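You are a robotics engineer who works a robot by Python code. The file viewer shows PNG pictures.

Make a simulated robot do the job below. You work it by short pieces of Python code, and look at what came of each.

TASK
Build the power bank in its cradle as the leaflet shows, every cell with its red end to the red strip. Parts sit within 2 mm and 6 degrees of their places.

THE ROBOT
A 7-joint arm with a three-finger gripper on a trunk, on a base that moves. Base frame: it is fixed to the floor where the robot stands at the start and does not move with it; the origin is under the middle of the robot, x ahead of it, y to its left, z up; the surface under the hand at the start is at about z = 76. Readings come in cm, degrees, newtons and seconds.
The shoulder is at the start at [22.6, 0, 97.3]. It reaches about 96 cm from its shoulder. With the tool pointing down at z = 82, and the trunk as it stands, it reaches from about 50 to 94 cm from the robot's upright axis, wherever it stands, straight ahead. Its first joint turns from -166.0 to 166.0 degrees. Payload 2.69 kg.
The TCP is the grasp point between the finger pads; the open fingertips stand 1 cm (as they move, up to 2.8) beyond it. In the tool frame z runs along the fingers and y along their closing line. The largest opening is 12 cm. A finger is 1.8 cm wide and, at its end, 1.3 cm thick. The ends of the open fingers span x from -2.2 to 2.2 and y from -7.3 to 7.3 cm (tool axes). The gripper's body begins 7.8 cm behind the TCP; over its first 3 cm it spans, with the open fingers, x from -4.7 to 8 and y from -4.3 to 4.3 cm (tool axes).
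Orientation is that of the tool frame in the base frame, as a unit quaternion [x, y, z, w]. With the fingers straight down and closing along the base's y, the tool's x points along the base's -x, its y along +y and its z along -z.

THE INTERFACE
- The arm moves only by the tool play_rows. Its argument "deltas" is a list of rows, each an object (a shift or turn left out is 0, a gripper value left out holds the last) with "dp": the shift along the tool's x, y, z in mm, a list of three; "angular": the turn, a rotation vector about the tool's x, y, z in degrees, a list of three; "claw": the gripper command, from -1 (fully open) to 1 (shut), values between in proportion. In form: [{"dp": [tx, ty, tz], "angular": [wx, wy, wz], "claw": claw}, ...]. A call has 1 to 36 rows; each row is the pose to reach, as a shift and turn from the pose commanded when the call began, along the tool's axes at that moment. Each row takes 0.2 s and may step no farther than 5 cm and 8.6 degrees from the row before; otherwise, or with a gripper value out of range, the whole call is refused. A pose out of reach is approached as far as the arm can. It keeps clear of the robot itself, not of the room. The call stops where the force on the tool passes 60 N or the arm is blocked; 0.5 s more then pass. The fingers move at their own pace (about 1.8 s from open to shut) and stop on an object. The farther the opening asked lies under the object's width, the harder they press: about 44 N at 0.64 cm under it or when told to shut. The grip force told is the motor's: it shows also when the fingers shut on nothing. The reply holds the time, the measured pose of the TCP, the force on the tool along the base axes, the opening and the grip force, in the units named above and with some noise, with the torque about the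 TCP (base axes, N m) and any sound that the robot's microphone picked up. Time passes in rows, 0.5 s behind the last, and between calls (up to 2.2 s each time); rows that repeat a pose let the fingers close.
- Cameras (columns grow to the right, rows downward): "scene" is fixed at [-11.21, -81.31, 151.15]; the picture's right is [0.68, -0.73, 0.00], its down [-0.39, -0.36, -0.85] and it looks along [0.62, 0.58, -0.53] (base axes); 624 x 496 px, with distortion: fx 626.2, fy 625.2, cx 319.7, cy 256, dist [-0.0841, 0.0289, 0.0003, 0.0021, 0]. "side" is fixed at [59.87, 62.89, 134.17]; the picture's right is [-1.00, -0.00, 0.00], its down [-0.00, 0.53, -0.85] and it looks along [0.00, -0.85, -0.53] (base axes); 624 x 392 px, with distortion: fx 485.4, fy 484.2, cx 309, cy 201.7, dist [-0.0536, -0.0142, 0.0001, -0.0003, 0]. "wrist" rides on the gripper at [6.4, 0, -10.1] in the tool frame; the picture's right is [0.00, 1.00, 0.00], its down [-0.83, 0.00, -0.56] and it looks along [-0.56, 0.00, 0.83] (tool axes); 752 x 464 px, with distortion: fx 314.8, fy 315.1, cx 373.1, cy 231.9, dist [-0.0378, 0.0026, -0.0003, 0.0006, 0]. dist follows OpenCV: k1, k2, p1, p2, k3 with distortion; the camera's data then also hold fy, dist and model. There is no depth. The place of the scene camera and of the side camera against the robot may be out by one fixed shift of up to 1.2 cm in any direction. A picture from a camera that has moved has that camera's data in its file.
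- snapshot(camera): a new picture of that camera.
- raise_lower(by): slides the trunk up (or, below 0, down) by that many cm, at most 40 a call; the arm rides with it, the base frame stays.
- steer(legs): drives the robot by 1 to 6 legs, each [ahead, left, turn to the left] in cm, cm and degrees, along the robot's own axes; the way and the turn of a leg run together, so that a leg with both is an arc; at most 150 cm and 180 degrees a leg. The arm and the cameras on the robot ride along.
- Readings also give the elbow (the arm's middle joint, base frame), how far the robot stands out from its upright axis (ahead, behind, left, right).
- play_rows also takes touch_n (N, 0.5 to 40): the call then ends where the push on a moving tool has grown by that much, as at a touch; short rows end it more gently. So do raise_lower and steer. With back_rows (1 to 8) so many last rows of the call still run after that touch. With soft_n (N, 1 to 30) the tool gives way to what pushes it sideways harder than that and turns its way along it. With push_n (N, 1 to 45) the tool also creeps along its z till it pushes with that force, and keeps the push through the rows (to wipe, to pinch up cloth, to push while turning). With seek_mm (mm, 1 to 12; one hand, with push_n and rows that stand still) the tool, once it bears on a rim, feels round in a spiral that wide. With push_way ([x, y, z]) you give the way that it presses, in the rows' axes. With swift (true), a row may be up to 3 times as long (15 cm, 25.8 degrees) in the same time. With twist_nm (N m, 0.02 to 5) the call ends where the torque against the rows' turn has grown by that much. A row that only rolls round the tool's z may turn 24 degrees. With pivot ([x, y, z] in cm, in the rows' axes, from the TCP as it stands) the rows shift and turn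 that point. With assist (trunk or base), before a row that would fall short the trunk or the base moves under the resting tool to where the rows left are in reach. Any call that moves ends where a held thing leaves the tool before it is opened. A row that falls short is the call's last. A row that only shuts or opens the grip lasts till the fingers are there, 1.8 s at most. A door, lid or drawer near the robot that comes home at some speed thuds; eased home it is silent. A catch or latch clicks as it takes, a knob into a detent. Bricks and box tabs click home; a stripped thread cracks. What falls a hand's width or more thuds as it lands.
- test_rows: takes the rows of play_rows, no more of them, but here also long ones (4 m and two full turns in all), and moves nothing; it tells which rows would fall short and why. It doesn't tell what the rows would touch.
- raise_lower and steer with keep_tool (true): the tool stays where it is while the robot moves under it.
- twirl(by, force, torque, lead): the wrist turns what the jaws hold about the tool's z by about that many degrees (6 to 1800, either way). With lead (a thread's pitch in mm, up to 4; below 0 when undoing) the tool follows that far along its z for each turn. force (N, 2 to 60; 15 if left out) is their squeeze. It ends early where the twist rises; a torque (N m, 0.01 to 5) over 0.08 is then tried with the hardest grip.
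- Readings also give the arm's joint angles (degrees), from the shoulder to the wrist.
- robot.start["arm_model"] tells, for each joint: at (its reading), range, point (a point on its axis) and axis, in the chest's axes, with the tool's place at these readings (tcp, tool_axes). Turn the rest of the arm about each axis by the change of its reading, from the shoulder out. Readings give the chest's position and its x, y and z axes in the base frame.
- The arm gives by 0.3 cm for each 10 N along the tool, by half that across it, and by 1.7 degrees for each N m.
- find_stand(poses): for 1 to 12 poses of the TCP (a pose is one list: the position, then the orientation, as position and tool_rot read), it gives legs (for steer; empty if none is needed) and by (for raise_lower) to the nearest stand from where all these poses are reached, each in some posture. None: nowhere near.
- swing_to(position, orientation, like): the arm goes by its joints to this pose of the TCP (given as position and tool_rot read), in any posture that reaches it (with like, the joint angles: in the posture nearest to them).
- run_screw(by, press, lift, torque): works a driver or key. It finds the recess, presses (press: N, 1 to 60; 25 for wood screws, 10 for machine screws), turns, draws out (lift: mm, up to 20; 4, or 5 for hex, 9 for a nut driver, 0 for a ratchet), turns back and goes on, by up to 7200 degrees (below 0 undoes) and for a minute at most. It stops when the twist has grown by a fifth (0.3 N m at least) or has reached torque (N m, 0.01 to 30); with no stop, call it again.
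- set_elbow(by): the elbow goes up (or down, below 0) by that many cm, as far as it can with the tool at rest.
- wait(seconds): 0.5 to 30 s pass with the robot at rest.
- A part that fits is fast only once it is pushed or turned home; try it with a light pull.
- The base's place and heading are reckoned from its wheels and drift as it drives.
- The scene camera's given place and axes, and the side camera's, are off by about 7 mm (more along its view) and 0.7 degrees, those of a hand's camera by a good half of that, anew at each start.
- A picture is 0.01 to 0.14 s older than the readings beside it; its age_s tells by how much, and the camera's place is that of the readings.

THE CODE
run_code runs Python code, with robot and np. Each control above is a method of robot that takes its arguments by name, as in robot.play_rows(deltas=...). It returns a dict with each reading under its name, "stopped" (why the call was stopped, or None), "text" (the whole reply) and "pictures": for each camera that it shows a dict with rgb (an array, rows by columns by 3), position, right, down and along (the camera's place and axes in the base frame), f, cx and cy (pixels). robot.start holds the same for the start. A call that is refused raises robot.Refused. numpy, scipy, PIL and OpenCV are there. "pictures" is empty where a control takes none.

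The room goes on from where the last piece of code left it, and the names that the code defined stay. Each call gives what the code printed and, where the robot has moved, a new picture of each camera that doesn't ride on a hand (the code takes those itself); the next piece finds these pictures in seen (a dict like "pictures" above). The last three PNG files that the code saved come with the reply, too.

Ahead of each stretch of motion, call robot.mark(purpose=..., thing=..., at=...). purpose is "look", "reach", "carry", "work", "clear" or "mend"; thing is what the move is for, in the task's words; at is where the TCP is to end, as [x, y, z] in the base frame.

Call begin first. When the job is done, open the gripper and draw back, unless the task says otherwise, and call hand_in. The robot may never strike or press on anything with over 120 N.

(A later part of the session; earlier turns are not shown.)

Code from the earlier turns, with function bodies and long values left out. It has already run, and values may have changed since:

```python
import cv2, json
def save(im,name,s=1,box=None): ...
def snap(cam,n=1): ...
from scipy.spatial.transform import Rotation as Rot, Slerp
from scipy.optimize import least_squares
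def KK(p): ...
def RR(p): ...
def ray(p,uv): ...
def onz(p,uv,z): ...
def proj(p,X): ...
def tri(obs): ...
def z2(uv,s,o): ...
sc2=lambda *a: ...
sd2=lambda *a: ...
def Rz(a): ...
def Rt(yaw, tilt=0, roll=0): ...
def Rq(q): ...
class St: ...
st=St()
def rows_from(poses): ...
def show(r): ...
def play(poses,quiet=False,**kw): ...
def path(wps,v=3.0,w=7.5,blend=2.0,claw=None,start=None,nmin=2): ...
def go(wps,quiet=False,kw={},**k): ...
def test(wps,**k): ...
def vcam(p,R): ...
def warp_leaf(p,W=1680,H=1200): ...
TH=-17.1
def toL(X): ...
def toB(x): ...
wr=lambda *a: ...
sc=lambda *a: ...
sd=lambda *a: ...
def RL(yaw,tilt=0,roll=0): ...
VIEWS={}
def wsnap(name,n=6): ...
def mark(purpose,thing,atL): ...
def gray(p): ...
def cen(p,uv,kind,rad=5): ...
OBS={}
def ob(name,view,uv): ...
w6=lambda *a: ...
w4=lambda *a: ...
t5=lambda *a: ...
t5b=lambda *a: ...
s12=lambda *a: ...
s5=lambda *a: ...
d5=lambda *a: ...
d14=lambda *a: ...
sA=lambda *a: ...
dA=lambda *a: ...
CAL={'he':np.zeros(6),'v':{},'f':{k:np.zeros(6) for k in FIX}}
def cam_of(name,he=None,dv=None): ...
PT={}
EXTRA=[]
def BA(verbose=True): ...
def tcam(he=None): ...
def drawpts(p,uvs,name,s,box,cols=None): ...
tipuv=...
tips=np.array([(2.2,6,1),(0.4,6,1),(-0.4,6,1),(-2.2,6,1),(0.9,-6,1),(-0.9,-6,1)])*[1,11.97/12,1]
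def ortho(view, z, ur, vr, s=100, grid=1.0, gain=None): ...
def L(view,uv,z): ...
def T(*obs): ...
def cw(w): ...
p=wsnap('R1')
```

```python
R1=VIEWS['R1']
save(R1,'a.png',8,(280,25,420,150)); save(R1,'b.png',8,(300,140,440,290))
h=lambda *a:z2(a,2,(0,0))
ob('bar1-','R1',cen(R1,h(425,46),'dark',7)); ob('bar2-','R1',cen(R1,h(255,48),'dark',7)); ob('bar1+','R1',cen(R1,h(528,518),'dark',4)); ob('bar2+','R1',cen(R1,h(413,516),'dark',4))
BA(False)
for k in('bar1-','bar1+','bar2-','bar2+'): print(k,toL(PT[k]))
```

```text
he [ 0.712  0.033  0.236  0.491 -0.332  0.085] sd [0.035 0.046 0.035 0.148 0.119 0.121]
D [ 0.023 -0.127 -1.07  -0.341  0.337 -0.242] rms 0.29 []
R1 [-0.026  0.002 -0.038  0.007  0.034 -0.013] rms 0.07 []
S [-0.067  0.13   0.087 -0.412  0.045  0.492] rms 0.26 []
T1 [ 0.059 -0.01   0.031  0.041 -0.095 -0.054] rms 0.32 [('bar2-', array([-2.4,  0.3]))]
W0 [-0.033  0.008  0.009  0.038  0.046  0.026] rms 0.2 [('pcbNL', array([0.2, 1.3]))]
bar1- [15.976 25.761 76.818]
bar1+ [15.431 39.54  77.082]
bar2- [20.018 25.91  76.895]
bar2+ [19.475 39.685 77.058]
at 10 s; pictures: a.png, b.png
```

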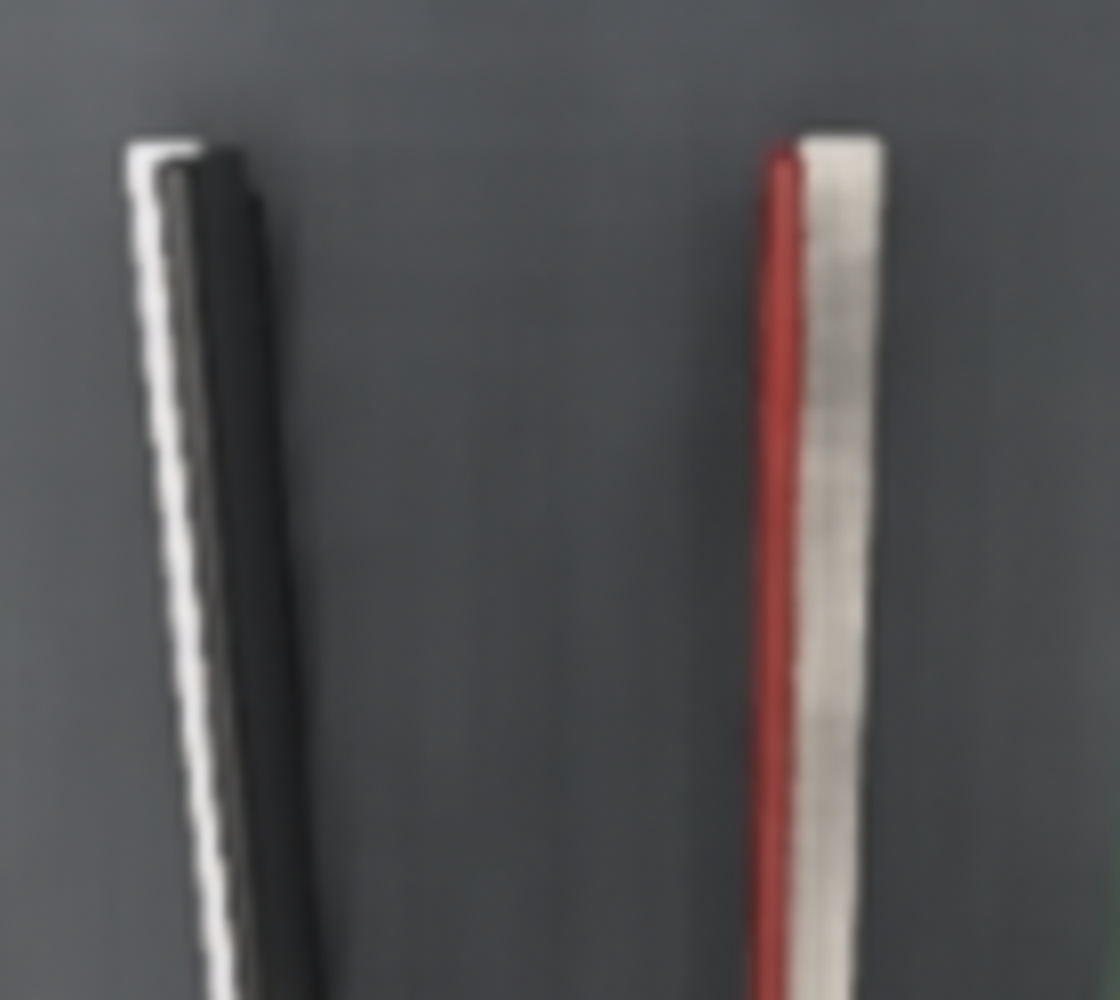

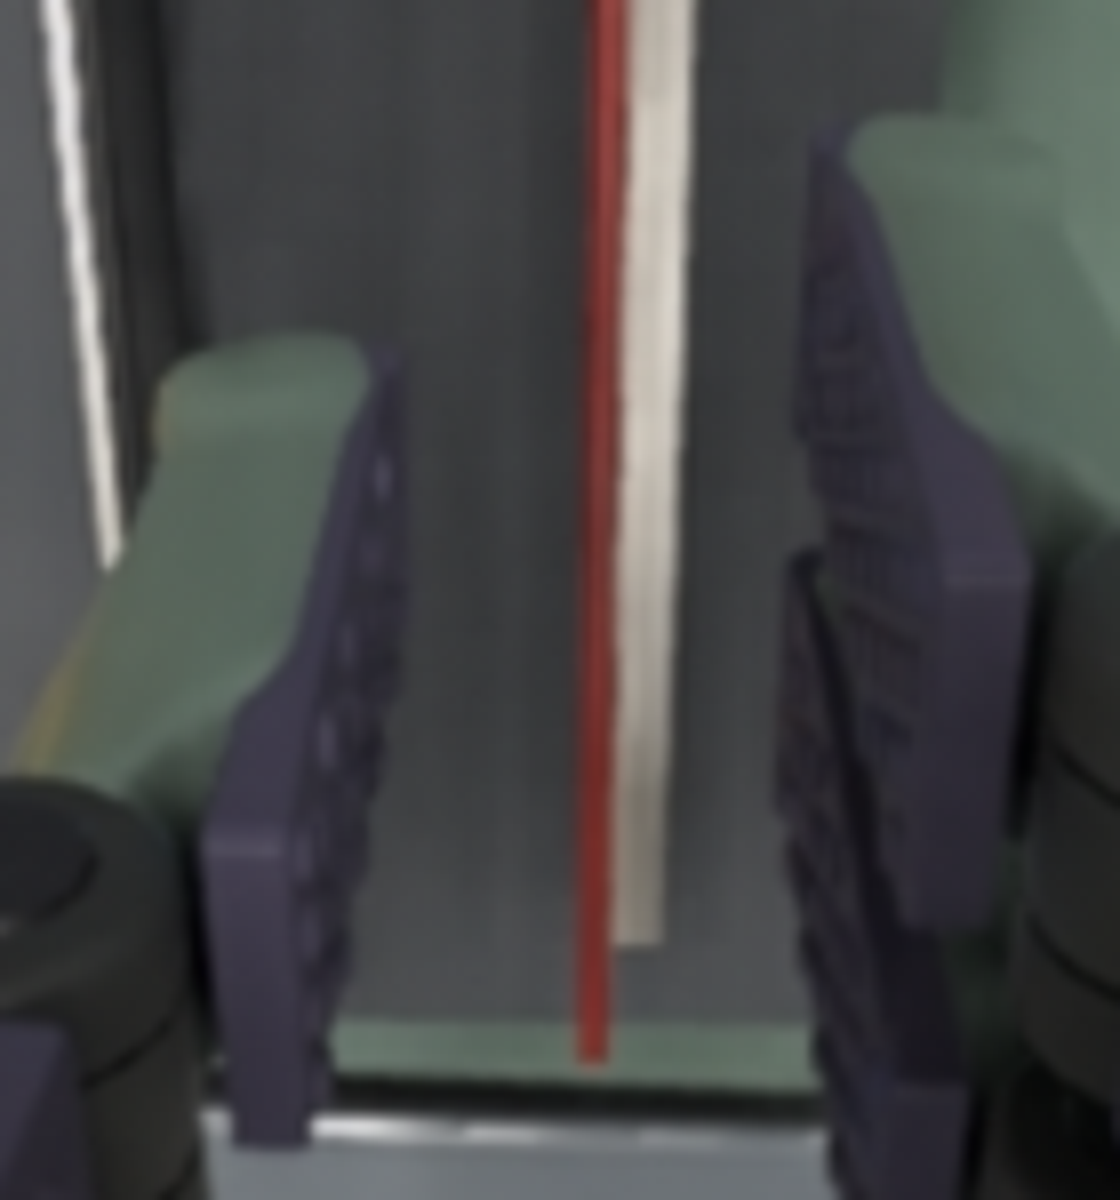

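```python
ra=lambda *a:z2(a,8,(280,25)); rb=lambda *a:z2(a,8,(300,140))
OBS['bar2-'].pop('T1',None); OBS['bar1-'].pop('T1',None)
ob('redT-','R1',ra(783,146)); ob('redT+','R1',rb(593,1064)); ob('blkT-','R1',ra(175,158))
def level(names,s=0.02): return lambda he,P:(lambda z:(z-z.mean())/s)(np.array([P[k][2] for k in names]))
EXTRA[1:]=[level(['bar1-','bar1+','bar2-','bar2+']),level(['redT-','redT+','blkT-','blkT+']),level([f'plus{i}' for i in range(6)]+[f'minus{i}' for i in range(6)]),level(['plate1','plate2','plate3','plate4']),level(['bolt-','bolt+']),level(['gDisp','gUsb','gFuse','gLed'],.03)]
BA(); print()
def onplane(p,uv,axis,val):
    d=ray(p,uv); o=np.array(p['position']); return o+d*(val-o[axis])/d[axis]
tc=tcam()
print('finger tip',onplane(tc,rb(815,140),0,2.2),'thumb tip',onplane(tc,rb(405,348),0,0.9),onplane(tc,rb(792,435),0,0.4),onplane(tc,rb(788,552),0,-0.4))
print('outer',onplane(tc,rb(1065,170),0,2.2),onplane(tc,rb(158,395),0,.9))
print('pad top',onplane(tc,rb(945,580),0,2.2),onplane(tc,rb(285,848),0,.9))
for z in(76.3,76.5,76.7): print(z,L('R1',ra(881,136),z),L('R1',rb(662,944),z))
```

```text
he [ 0.629 -0.028  0.2    0.381  0.015 -0.18 ] sd [0.035 0.045 0.035 0.137 0.121 0.132]
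D [-0.211 -0.708 -0.468  0.078  0.331 -0.172] rms 0.17 []
R1 [ 0.007  0.001 -0.005 -0.002 -0.004  0.014] rms 0.05 []
S [ 0.163 -0.094 -0.699 -0.048 -0.068  0.576] rms 0.24 []
T1 [ 0.006  0.017  0.001  0.012  0.004 -0.021] rms 0.05 []
W0 [-0.013 -0.017  0.006 -0.021  0.004  0.008] rms 0.19 [('pcbNL', array([0.2, 1.4]))]
plus0 [ 1.64 -3.42 76.94] | plus1 [ 1.64 -1.28 76.94] | plus2 [ 1.64  0.88 76.94] | plus3 [ 1.64  3.02 76.94] | plus4 [ 1.65  5.17 76.94] | plus5 [ 1.65  7.32 76.94] | minus0 [-2.76 -3.41 76.94] | minus1 [-2.77 -1.28 76.94] | minus2 [-2.77  0.88 76.94] | minus3 [-2.76  3.03 76.94] | minus4 [-2.76  5.16 76.94] | minus5 [-2.76  7.32 76.94] | spot [-8.99  4.54 75.76] | gDisp [14.16 -5.18 77.31] | gUsb [10.56 -6.45 77.31] | gFuse [10.88 -4.62 77.3 ] | gLed [ 9.1  -4.28 77.31] | tube [12.28 -4.25 77.89] | dispA [21.7  -3.24 78.12] | dispB [19.26 -1.54 78.12] | dispC [20.48  0.1  78.09] | dispD [23.25 -1.61 77.83] | pcbFL [15.39 -3.08 77.37] | pcbNL [ 8.27 -3.33 77.06] | lidsq [22.9   4.93 78.02] | bolt- [ -0.66 -12.48  76.16] | bolt+ [-0.64 11.71 76.16] | plate1 [  4.63 -11.23  76.71] | plate2 [ 4.74 10.53 76.71] | plate3 [-5.99 10.49 76.72] | plate4 [ -6.   -11.21  76.71] | btn [ 22.07 -12.84  78.38] | led [23.64 -5.11 77.21] | win [ 12.02 -12.3   76.6 ] | bar1+ [15.32 39.36 77.31] | bar1- [15.85 25.79 77.31] | bar2+ [19.3  39.51 77.31] | bar2- [19.85 25.95 77.31] | redT+ [ 7.8  38.99 78.63] | redT- [ 8.33 26.24 78.63] | blkT+ [11.04 39.18 78.62] | blkT- [11.56 26.45 78.63] | pinFR [ 0.75 -4.87 79.06] | pinNR [-2.04 -4.85 79.19] | bossF [ 2.67 -5.93 77.23] | bossN [-3.94 -5.92 77.28] | pinPCB [-2.29 -5.91 77.64] | 
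finger tip [2.2   1.087 2.512] thumb tip [ 0.9   -1.102  2.721] [0.4   1.071 2.688] [-0.4    1.094  2.763]
outer [2.2   2.331 2.124] [ 0.9   -2.386  2.108]
pad top [ 2.2    1.254 -2.026] [ 0.9   -1.27  -1.966]
76.3 [ 7.711 26.249 76.3  ] [ 7.166 39.569 76.3  ]
76.5 [ 7.719 26.243 76.5  ] [ 7.181 39.412 76.5  ]
76.7 [ 7.728 26.236 76.7  ] [ 7.196 39.255 76.7  ]
at 10 s; pictures: none, as the robot has not moved
```

```python
def pose_now():
    r=st.r; return toL(r['position']),Rot.from_matrix(Rq(r['tool_rot'])@RL(0).T).as_rotvec(degrees=True)
def sync(view,k=0.7):
    """pull my record of the commanded pose toward what is measured at rest"""
    v=VIEWS[view]; pm=(v['tp']+np.array(st.r['position']))/2
    dR=(Rot.from_matrix(v['tR']@st.R.T).as_rotvec()+Rot.from_matrix(Rq(st.r['tool_rot'])@st.R.T).as_rotvec())/2
    print('sync',(pm-st.p).round(3),np.degrees(dR).round(2),'cam-read',(v['tp']-st.r['position']).round(2))
    st.p=st.p+k*(pm-st.p); st.R=Rot.from_rotvec(k*dR).as_matrix()@st.R
sync('R1',.5)
g=[8.065,32.615,80.9]; Rg=RL(92.4)
mark('reach','red strip',g)
ps=path([(toB(g),Rg)],v=1.2,claw=cw(1.4))
r=play(ps)
p=wsnap('R2'); save(p,'a.png',4,(280,0,470,320))
```

```text
sync [ 0.019 -0.047  0.018] [-0.17  0.15 -0.29] cam-read [-0.04 -0.19 -0.16]
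t 11.6 p [71.43, 9.57, 80.88] F [-0.8, -0.9, 0.6] T [-0.04, 0.02, 0.02] w 1.37 gf 0.0 stop None
   > joints allow a turn about the tool's z of: [100.0, -240.0]
   err [ 0.151 -0.082 -0.02 ] [-0.14   0.181  0.319] j [-63.0, 95.1, 83.8, 103.2, 83.5, 94.8, 63.6]
at 12 s; pictures: scene, side, a.png
```

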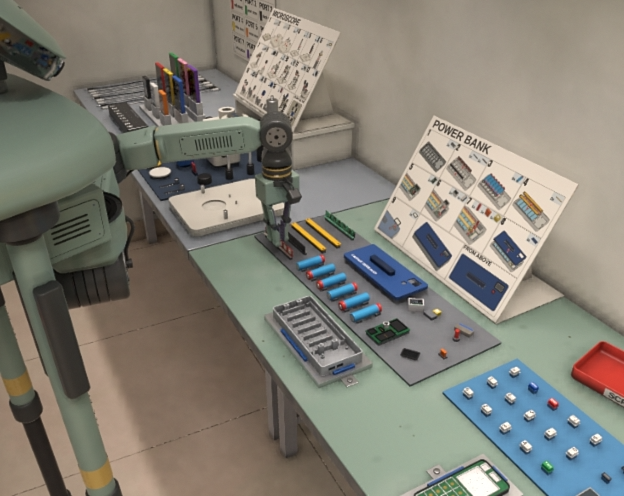

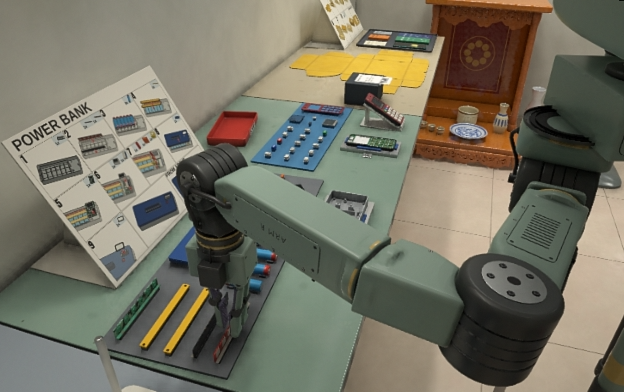

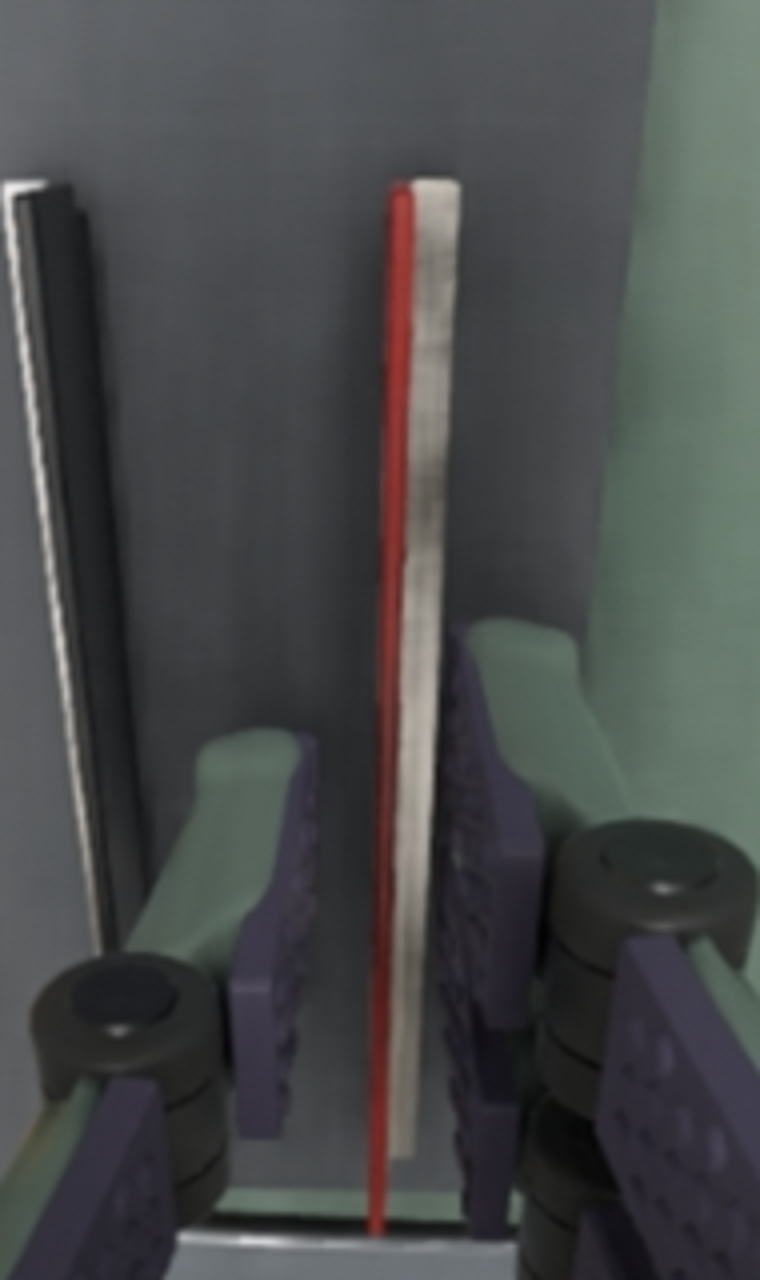

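```python
R2=VIEWS['R2']
def auto(view,name,kind,rad):
    uv=proj(cam_of(view),PT[name]); c=cen(VIEWS[view],uv,kind,rad); ob(name,view,c); return (c-uv).round(1)
for k,rad in(('bar1-',8),('bar2-',8),('bar1+',4.5),('bar2+',4.5)): print(k,auto('R2',k,'dark',rad))
q=lambda *a:z2(a,4,(280,0))
ob('redT-','R2',q(402,182)); ob('redT+','R2',q(376,1236))
EXTRA.append(lambda he,P:np.array([np.linalg.norm(P['bar1-']-P['bar1+'])-13.59,np.linalg.norm(P['bar2-']-P['bar2+'])-13.59])/.04)
BA(False)
c=cam_of('R2')
for k in('redT-','redT+','blkT-','blkT+','bar1-'): print(k,toL(PT[k]),c['tR'].T@(PT[k]-c['tp']))
tc=tcam(); print(onplane(tc,q(451,626),0,2.2),onplane(tc,q(318,737),0,.9))
save(R2,'w.png',2)
```

```text
bar1- [-3.6  1.1]
bar2- [-3.4  0.8]
bar1+ [-2.1  0.4]
bar2+ [-2.2  0.5]
he [ 0.634 -0.009  0.201  0.434 -0.003 -0.132] sd [0.035 0.043 0.035 0.133 0.118 0.127]
D [-0.081 -0.661 -0.331  0.119  0.361 -0.234] rms 0.18 []
R1 [ 0.063 -0.005  0.012  0.006 -0.016  0.014] rms 0.12 []
R2 [-0.061  0.006 -0.02  -0.009  0.001 -0.002] rms 0.15 []
S [ 0.06  -0.076 -0.721 -0.026 -0.09   0.514] rms 0.24 []
T1 [ 0.011  0.011  0.001  0.007  0.005 -0.021] rms 0.05 []
W0 [-0.013 -0.011  0.009 -0.01  -0.     0.006] rms 0.19 [('pcbNL', array([0.2, 1.4]))]
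redT- [ 8.378 26.242 78.655] [6.269 0.125 2.236]
redT+ [ 7.874 39.021 78.652] [-6.519  0.01   2.204]
blkT- [11.61  26.463 78.652] [ 6.205 -3.114  2.233]
blkT+ [11.111 39.203 78.646] [-6.545 -3.231  2.205]
bar1- [15.915 25.798 77.318] [ 7.074 -7.384  3.563]
[2.2   0.719 2.613] [ 0.9   -0.699  2.647]
at 12 s; pictures: w.png
```

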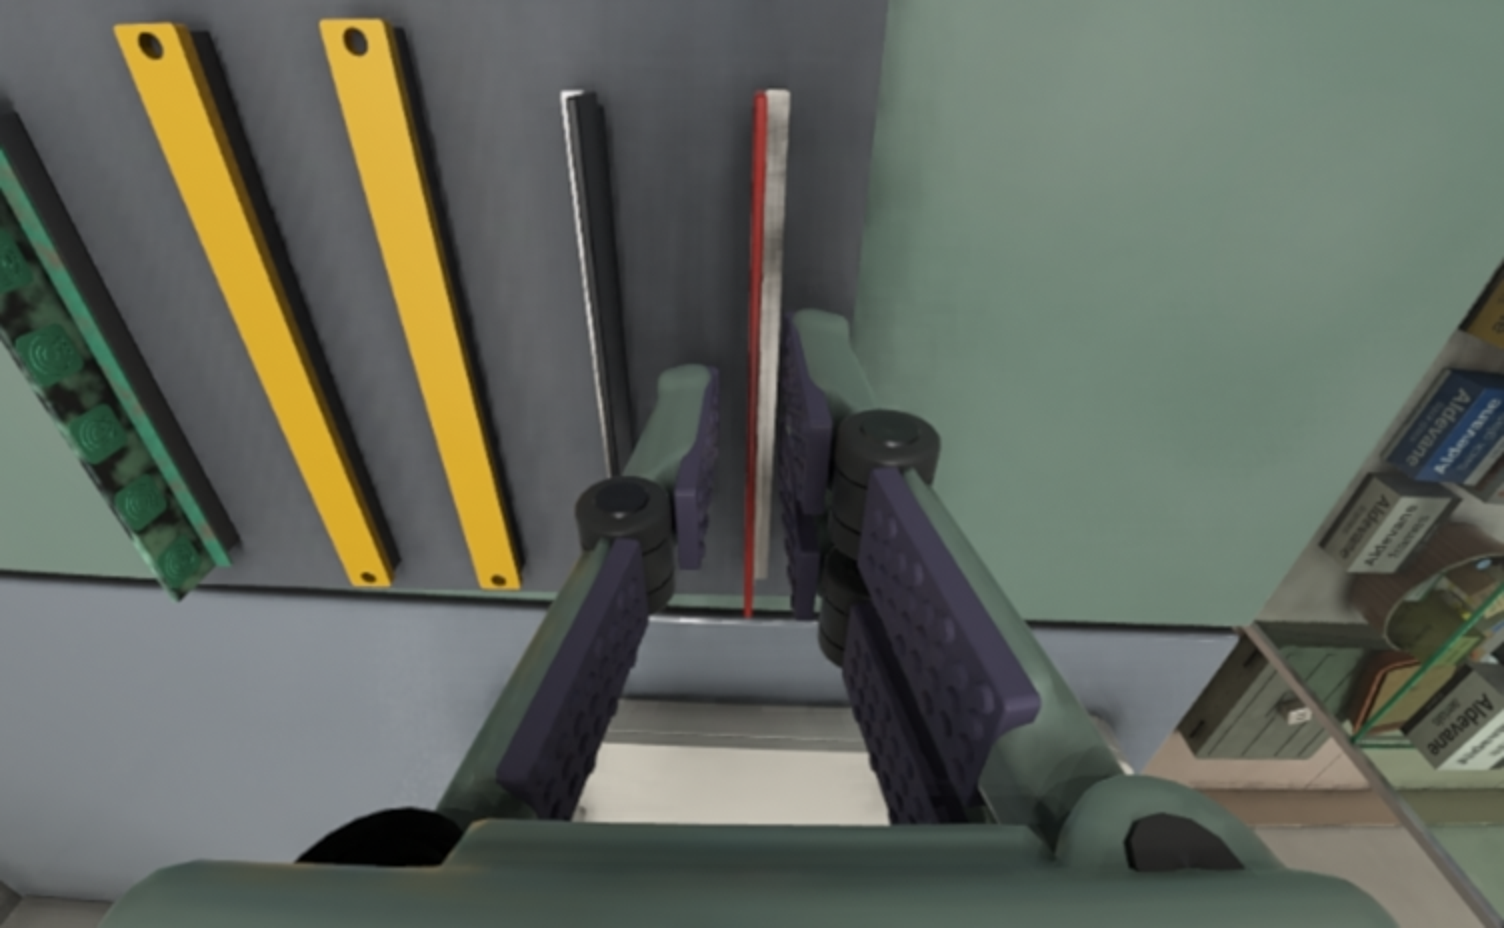

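```python
def grip(w,n=1,quiet=False):
    return play([(st.p,st.R,cw(w))]*n,quiet=quiet)
r=grip(0)
p=wsnap('R3',3); save(p,'a.png',4,(280,0,470,320))
```

```text
t 12.6 p [71.42, 9.57, 80.88] F [0.4, -0.3, 0.3] T [-0.03, 0.01, 0.01] w 0.24 gf 38.5 stop None
   > mean force: [-0.03, -0.19, 0.06]
   > joints allow a turn about the tool's z of: [100.0, -240.0]
   err [ 0.141 -0.082 -0.02 ] [-0.14   0.181  0.319] j [-63.0, 95.1, 83.8, 103.2, 83.5, 94.8, 63.6]
at 13 s; pictures: scene, side, a.png
```

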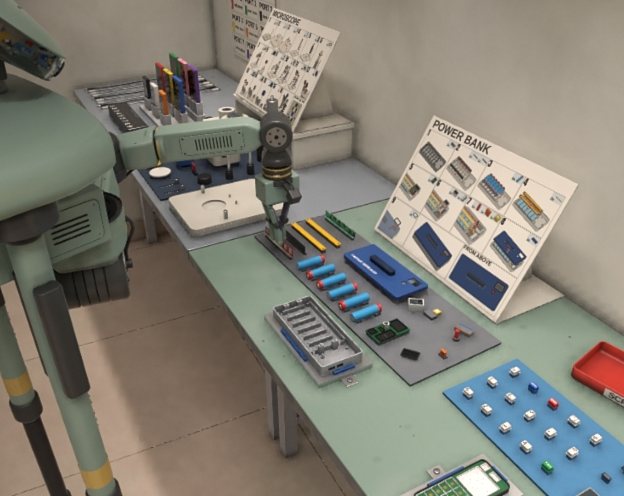

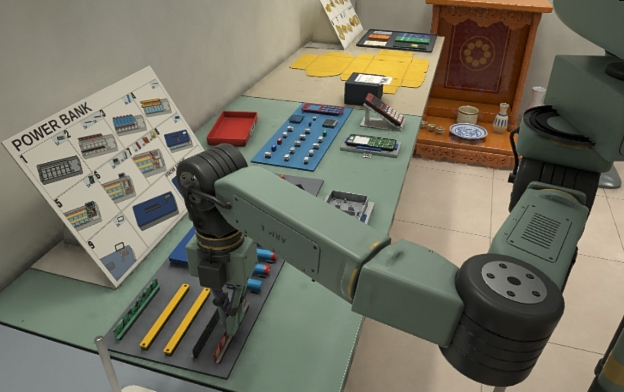

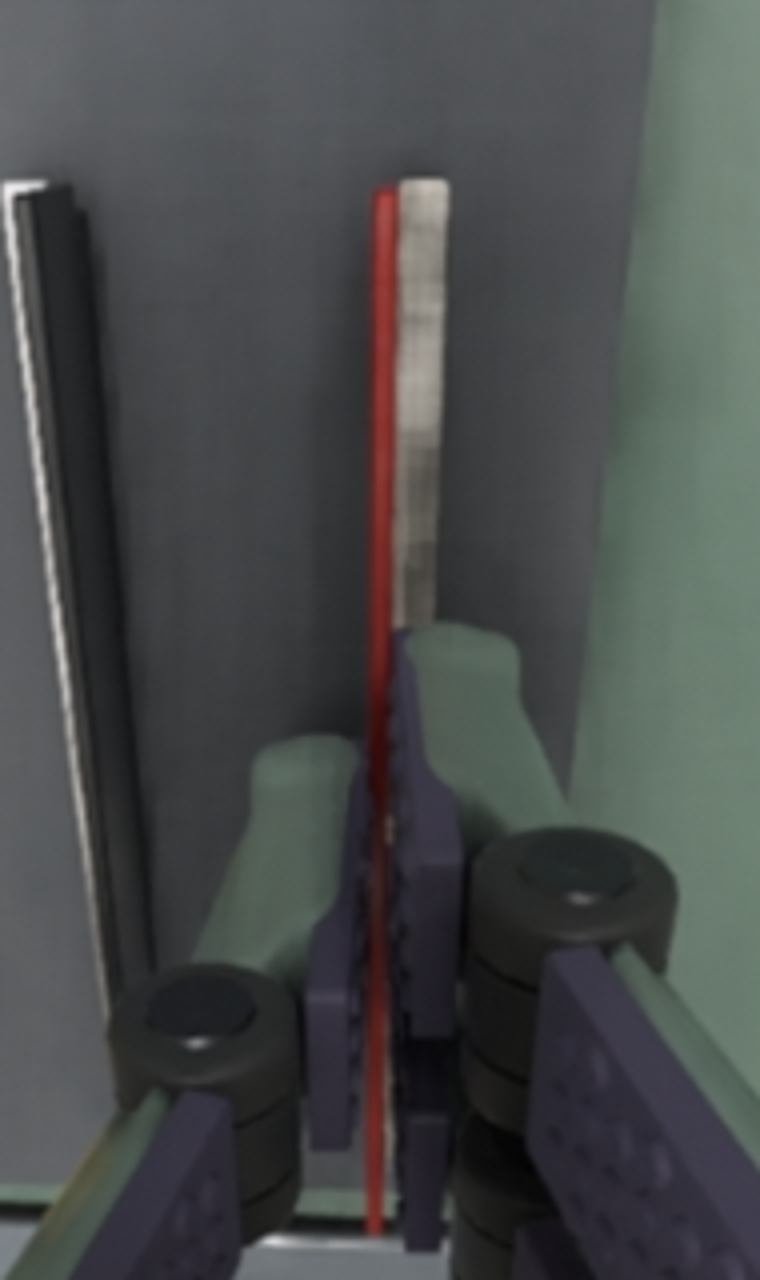

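```python
tgt=[2.78,1.82,83.4]
mark('carry','red strip',[2.78,1.82,81.7])
r=go([(toB([8.065,32.615,85]),RL(92.4)),(toB([3.5,8,85]),RL(90.3)),(toB(tgt),RL(90))],v=2.5,blend=2)
p=wsnap('R4'); save(p,'w.png',2); save(p,'a.png',4.5,(330,0,530,320))
```

```text
t 16.2 p [57.27, -18.38, 83.26] F [0.4, 0.3, -0.3] T [0.02, 0.0, -0.03] w 0.24 gf 40.4 stop None
   > joints allow a turn about the tool's z of: [150.0, -190.0]
   err [ 0.098 -0.152 -0.14 ] [0.184 0.136 0.427] j [-35.6, 103.4, 81.8, 123.4, 74.3, 89.5, 18.0]
at 16 s; pictures: scene, side, w.png, a.png
```

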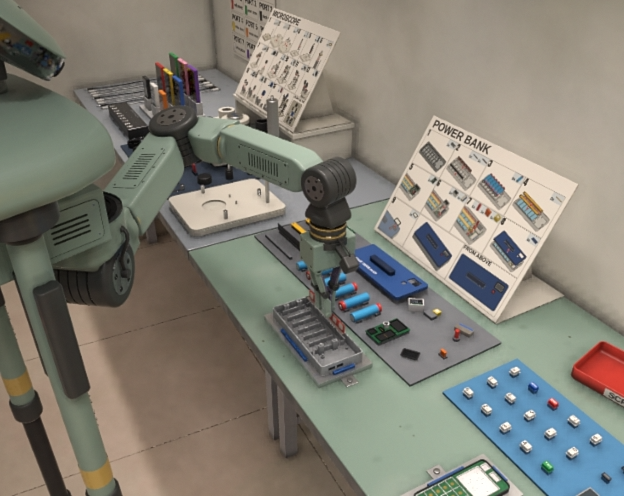

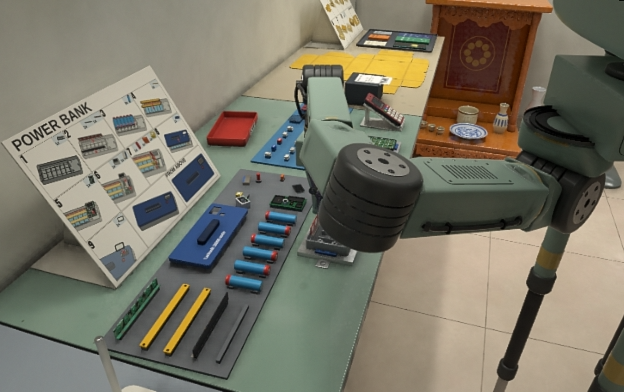

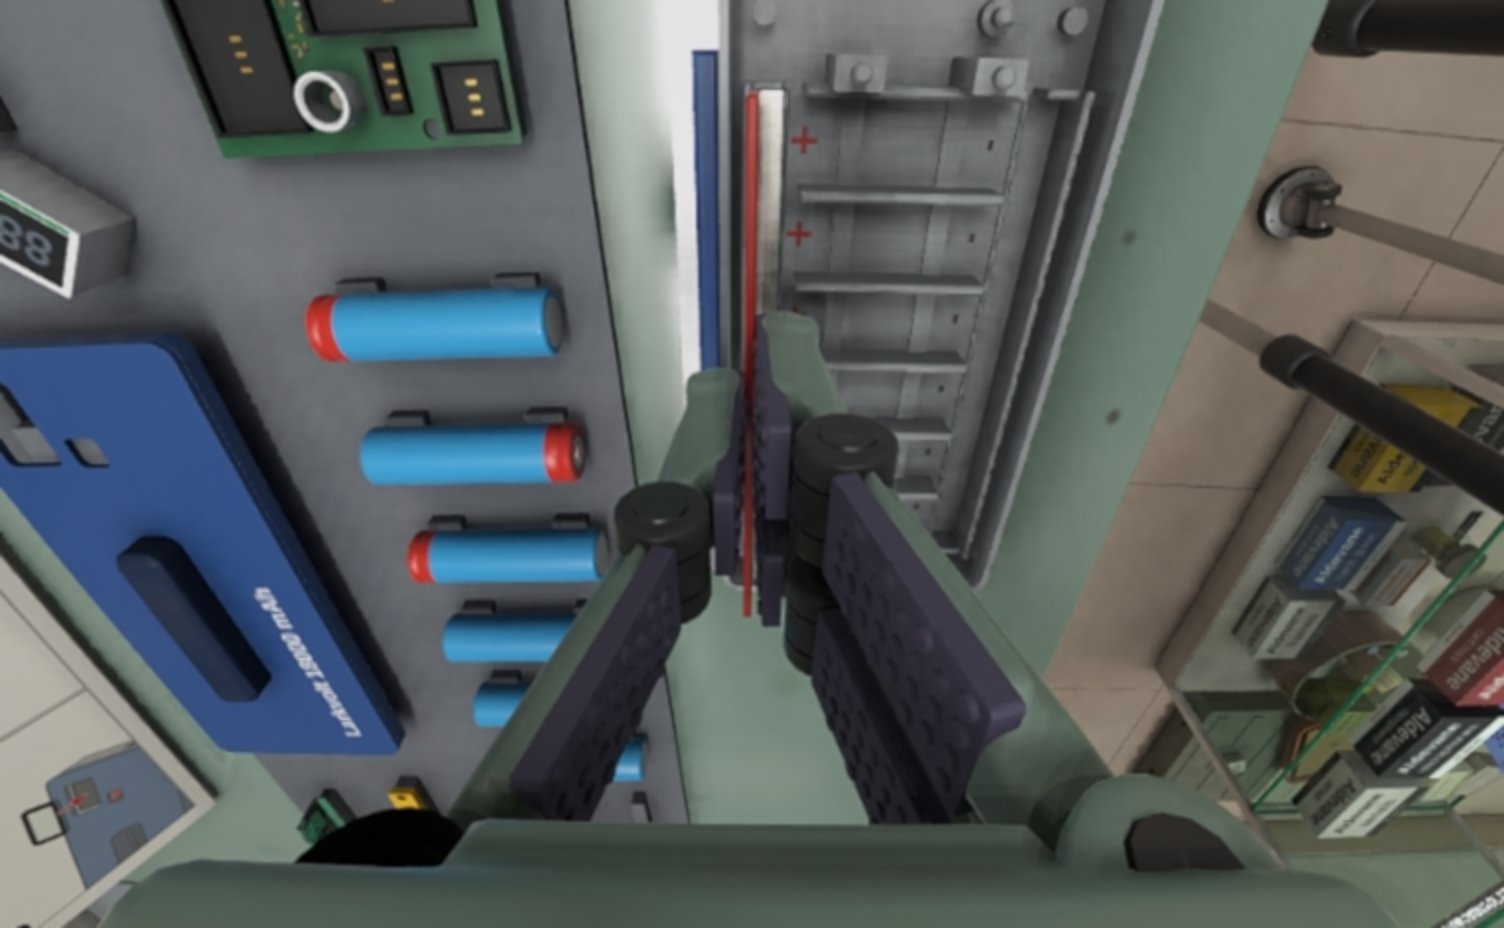

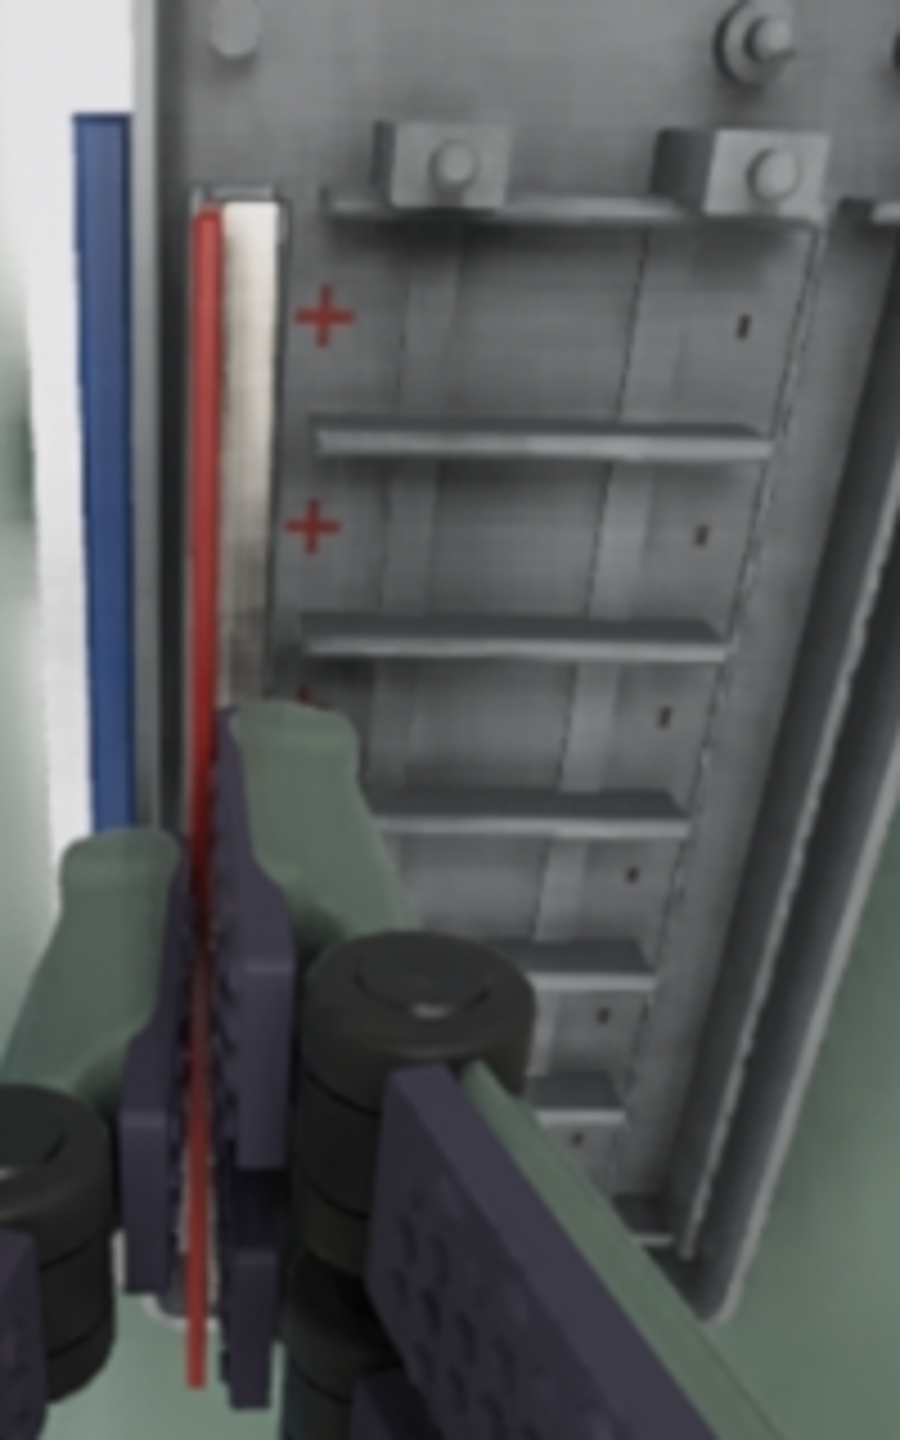

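```python
KIND={}
for i in range(6): KIND[f'plus{i}']=('red',.42); KIND[f'minus{i}']=('dark',.2)
for k in('gDisp','gUsb','gFuse','gLed'): KIND[k]=('gold',.16)
def autos(view,names,store=True,guess=(0,0)):
    c=cam_of(view); out={}
    for k in names:
        kind,rr=KIND[k]; d=(PT[k]-c['position'])@c['along']; uv=proj(c,PT[k])+guess
        u2=cen(VIEWS[view],uv,kind,max(2.5,rr*315/d)*1.0); out[k]=u2
        if store: ob(k,view,u2)
        print(k,(u2-uv).round(1),end=' ')
    print(); return out
def locate(view,obs=None,sp=.1,sr=.12):
    obs=obs or {k:o[view] for k,o in OBS.items() if view in o and k in PT}
    X=np.array([PT[k] for k in obs]); U=np.array(list(obs.values()))
    def f(d):
        e=(proj(cam_of(view,None,d),X)-U).ravel()/.3
        return np.r_[d/np.r_[sp,sp,sp,sr,sr,sr],e/np.sqrt(1+np.abs(e)/2)]
    d=least_squares(f,np.zeros(6)).x; CAL['v'][view]=d; c=cam_of(view)
    e=proj(c,X)-U
    print('locate',view,'d',d,'rms',np.sqrt((e**2).mean()).round(2),'max',np.abs(e).max().round(1),'TCP L',toL(c['tp']),'rot',Rot.from_matrix(c['tR']@st.R.T).as_rotvec(degrees=True)@Rz(TH),'cmd',toL(st.p))
    return c
q=lambda *a:z2(a,4.5,(330,0))
R4=VIEWS['R4']
for i,a in enumerate([(324,316),(313,526)]): ob(f'plus{i}','R4',cen(R4,q(*a),'red',9))
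for i,a in enumerate([(743,326),(701,535),(664,716),(632,874),(602,1015),(576,1139)]): ob(f'minus{i}','R4',cen(R4,q(*a),'dark',4))
for k,a in (('pinFR',(454,166)),('pinNR',(774,175)),('pinPCB',(772,38))): ob(k,'R4',q(*a))
ob('spot','R4',cen(R4,h(1113,416),'dark',6))
c=locate('R4'); autos('R4',['gDisp','gFuse','gLed']); ob('tube','R4',h(321,101))
BA(False); c=locate('R4')
tc=tcam()
A=onplane(tc,q(208,210),2,2.22); B=onplane(tc,q(196,1388),2,2.22); print(A,B)
Fo=onplane(tc,q(280,200),2,3.85); print(Fo)
for X in(A,B,Fo): print(toL(c['tp']+c['tR']@X))
save(np.vstack([ortho('R4',78.05,(-5,4),(-7,10),85),ortho('T1',78.05,(-5,4),(-7,10),85)]),'a.png')
```

```text
locate R4 d [ 0.048  0.062 -0.07  -0.04   0.044 -0.061] rms 0.28 max 0.7 TCP L [ 2.82   1.614 83.285] rot [0.272 0.092 0.354] cmd [ 2.78  1.82 83.4 ]
gDisp [ 0.1 -0.1] gFuse [0.  0.1] gLed [ 0.1 -0.2] 
he [ 0.63  -0.003  0.202  0.46   0.006 -0.125] sd [0.034 0.042 0.034 0.127 0.112 0.124]
D [-0.045 -0.626 -0.35   0.085  0.384 -0.246] rms 0.18 []
R1 [ 0.062 -0.007  0.014  0.006 -0.016  0.014] rms 0.12 []
R2 [-0.061  0.004 -0.019 -0.009  0.    -0.002] rms 0.14 []
R4 [ 0.021  0.041 -0.039 -0.01  -0.006 -0.024] rms 0.12 []
S [ 0.051 -0.12  -0.749 -0.027 -0.117  0.534] rms 0.24 []
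T1 [-0.006 -0.011  0.029  0.017  0.02  -0.008] rms 0.1 []
W0 [-0.016 -0.025  0.017 -0.021 -0.004  0.016] rms 0.19 [('pcbNL', array([0.2, 1.4]))]
locate R4 d [ 0.023  0.045 -0.043 -0.043  0.009 -0.028] rms 0.11 max 0.3 TCP L [ 2.801  1.59  83.312] rot [0.278 0.058 0.388] cmd [ 2.78  1.82 83.4 ]
[ 6.238 -0.02   2.22 ] [-6.519 -0.03   2.22 ]
[6.232 0.594 3.85 ]
[ 2.861 -4.637 81.062]
[ 2.784  8.119 81.124]
[ 2.245 -4.628 79.432]
at 16 s; pictures: a.png
```

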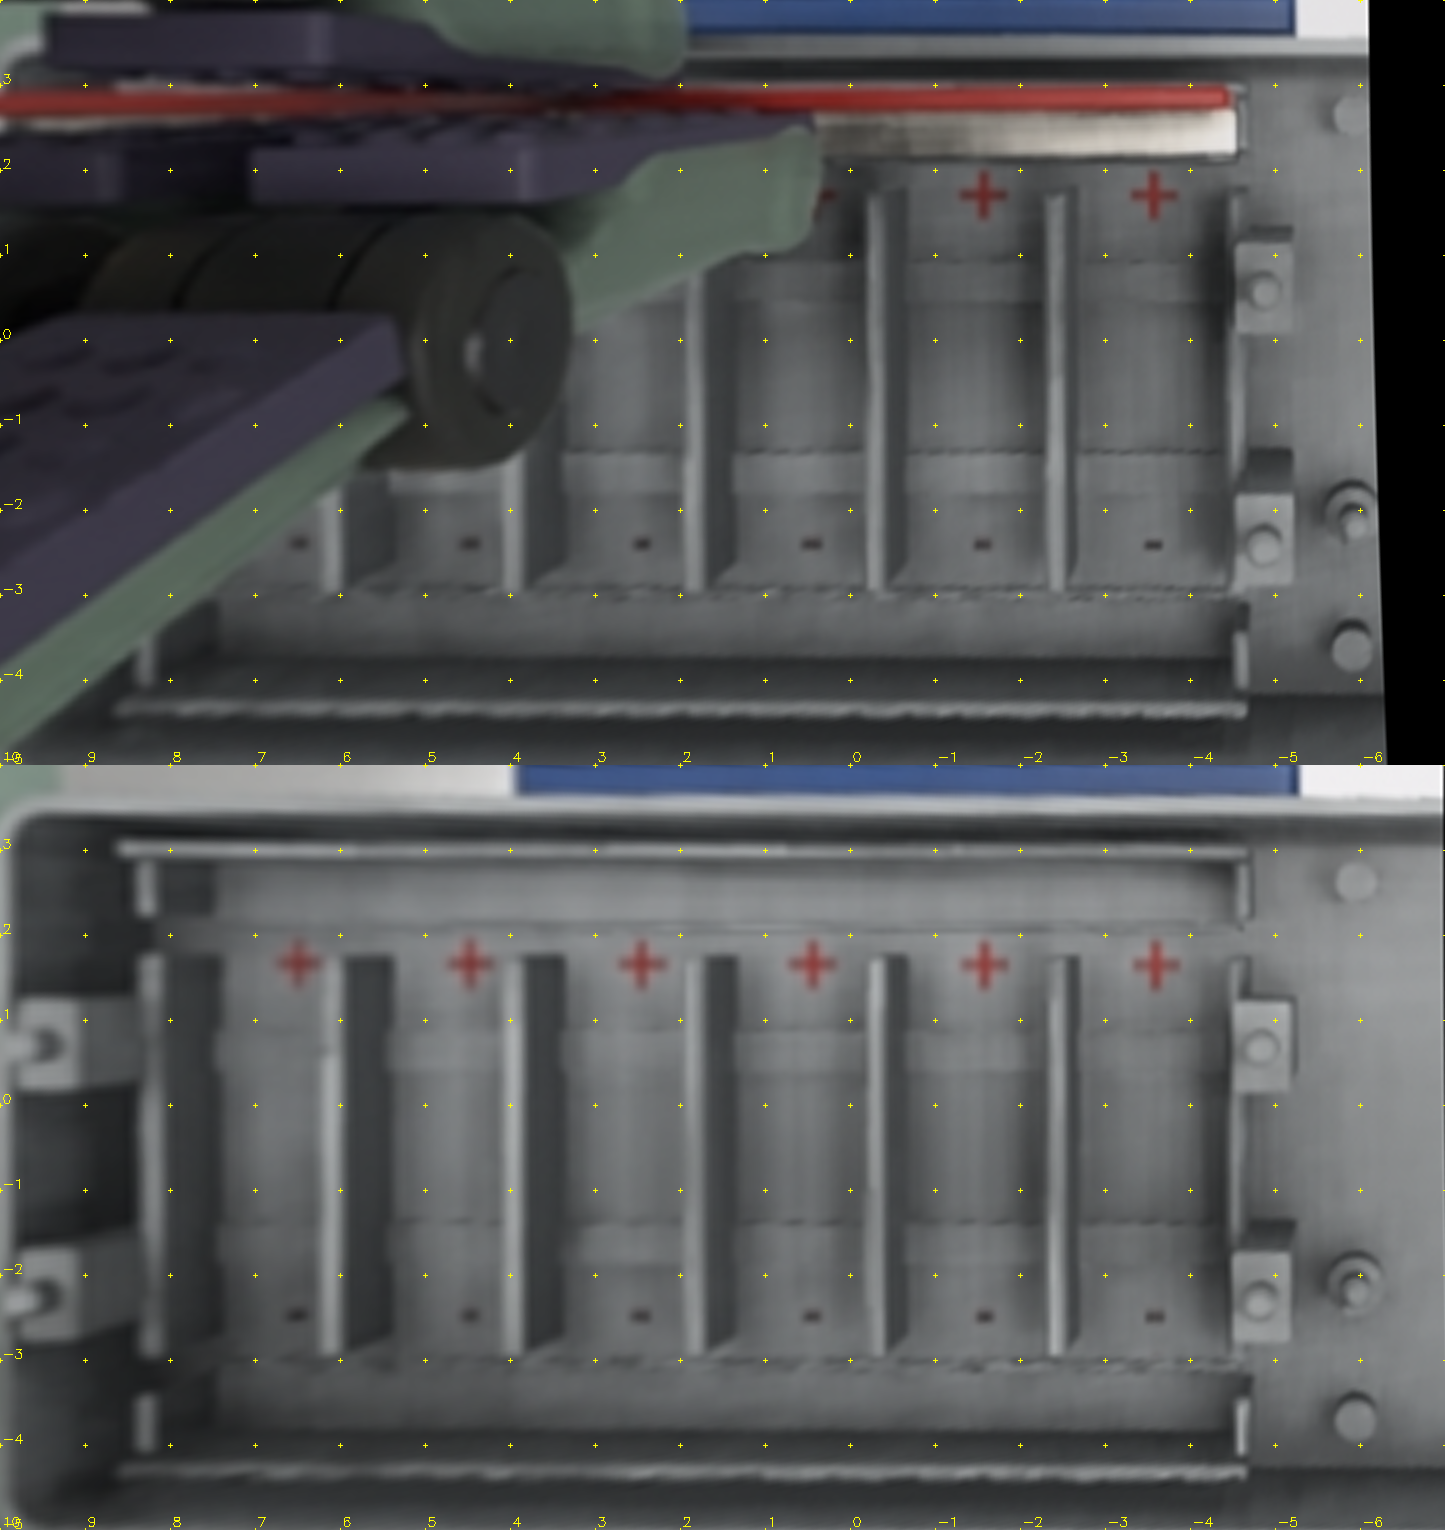

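```python
def adopt(c): st.p=np.array(c['tp']); st.R=c['tR'].copy()
adopt(c)
r=go([(toB([2.73,1.80,82.2]),RL(90))],v=0.6)
R5=wsnap('R5')
def quick(view,names,**k):
    cal=cam_of(view); o=autos(view,names); c=locate(view,**k); o=autos(view,names); return locate(view,**k)
TRAYF=['plus0','plus1']+[f'minus{i}' for i in range(6)]
c=quick('R5',TRAYF+['gLed','gFuse'])
for X in(A,B,Fo): print(toL(c['tp']+c['tR']@X))
save(R5,'a.png',4.5,(330,0,530,320))
```

```text
t 17.4 p [57.29, -18.11, 82.32] F [0.5, -1.0, -0.6] T [0.05, -0.03, 0.0] w 0.24 gf 40.6 stop None
   > joints allow a turn about the tool's z of: [150.0, -200.0]
   err [0.171 0.122 0.12 ] [-0.208 -0.296 -0.146] j [-36.3, 102.6, 82.9, 124.3, 75.9, 88.6, 18.6]
plus0 [-1.5 -1.7] plus1 [-1.3 -1.5] minus0 [-1.3 -1.9] minus1 [-1.4 -1.7] minus2 [-1.2 -1.7] minus3 [-1.2 -1.4] minus4 [-1.1 -1.2] minus5 [-0.9 -1.5] gLed [-1.7 -1.5] gFuse [-1.7 -1.4] 
locate R5 d [-0.039  0.073  0.035  0.052  0.027 -0.051] rms 0.1 max 0.2 TCP L [ 2.812  1.906 82.28 ] rot [-0.007 -0.273 -0.124] cmd [ 2.73  1.8  82.2 ]
plus0 [0. 0.] plus1 [0.1 0.1] minus0 [ 0.1 -0.1] minus1 [-0.1 -0. ] minus2 [-0.  -0.2] minus3 [-0.1  0.1] minus4 [-0.1  0.2] minus5 [ 0.  -0.2] gLed [-0.  0.] gFuse [-0.   0.1] 
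locate R5 d [-0.039  0.073  0.035  0.052  0.027 -0.051] rms 0.1 max 0.2 TCP L [ 2.812  1.906 82.28 ] rot [-0.007 -0.273 -0.124] cmd [ 2.73  1.8  82.2 ]
[ 2.83  -4.332 80.061]
[ 2.867  8.424 80.059]
[ 2.223 -4.325 78.428]
at 17 s; pictures: scene, side, a.png
```

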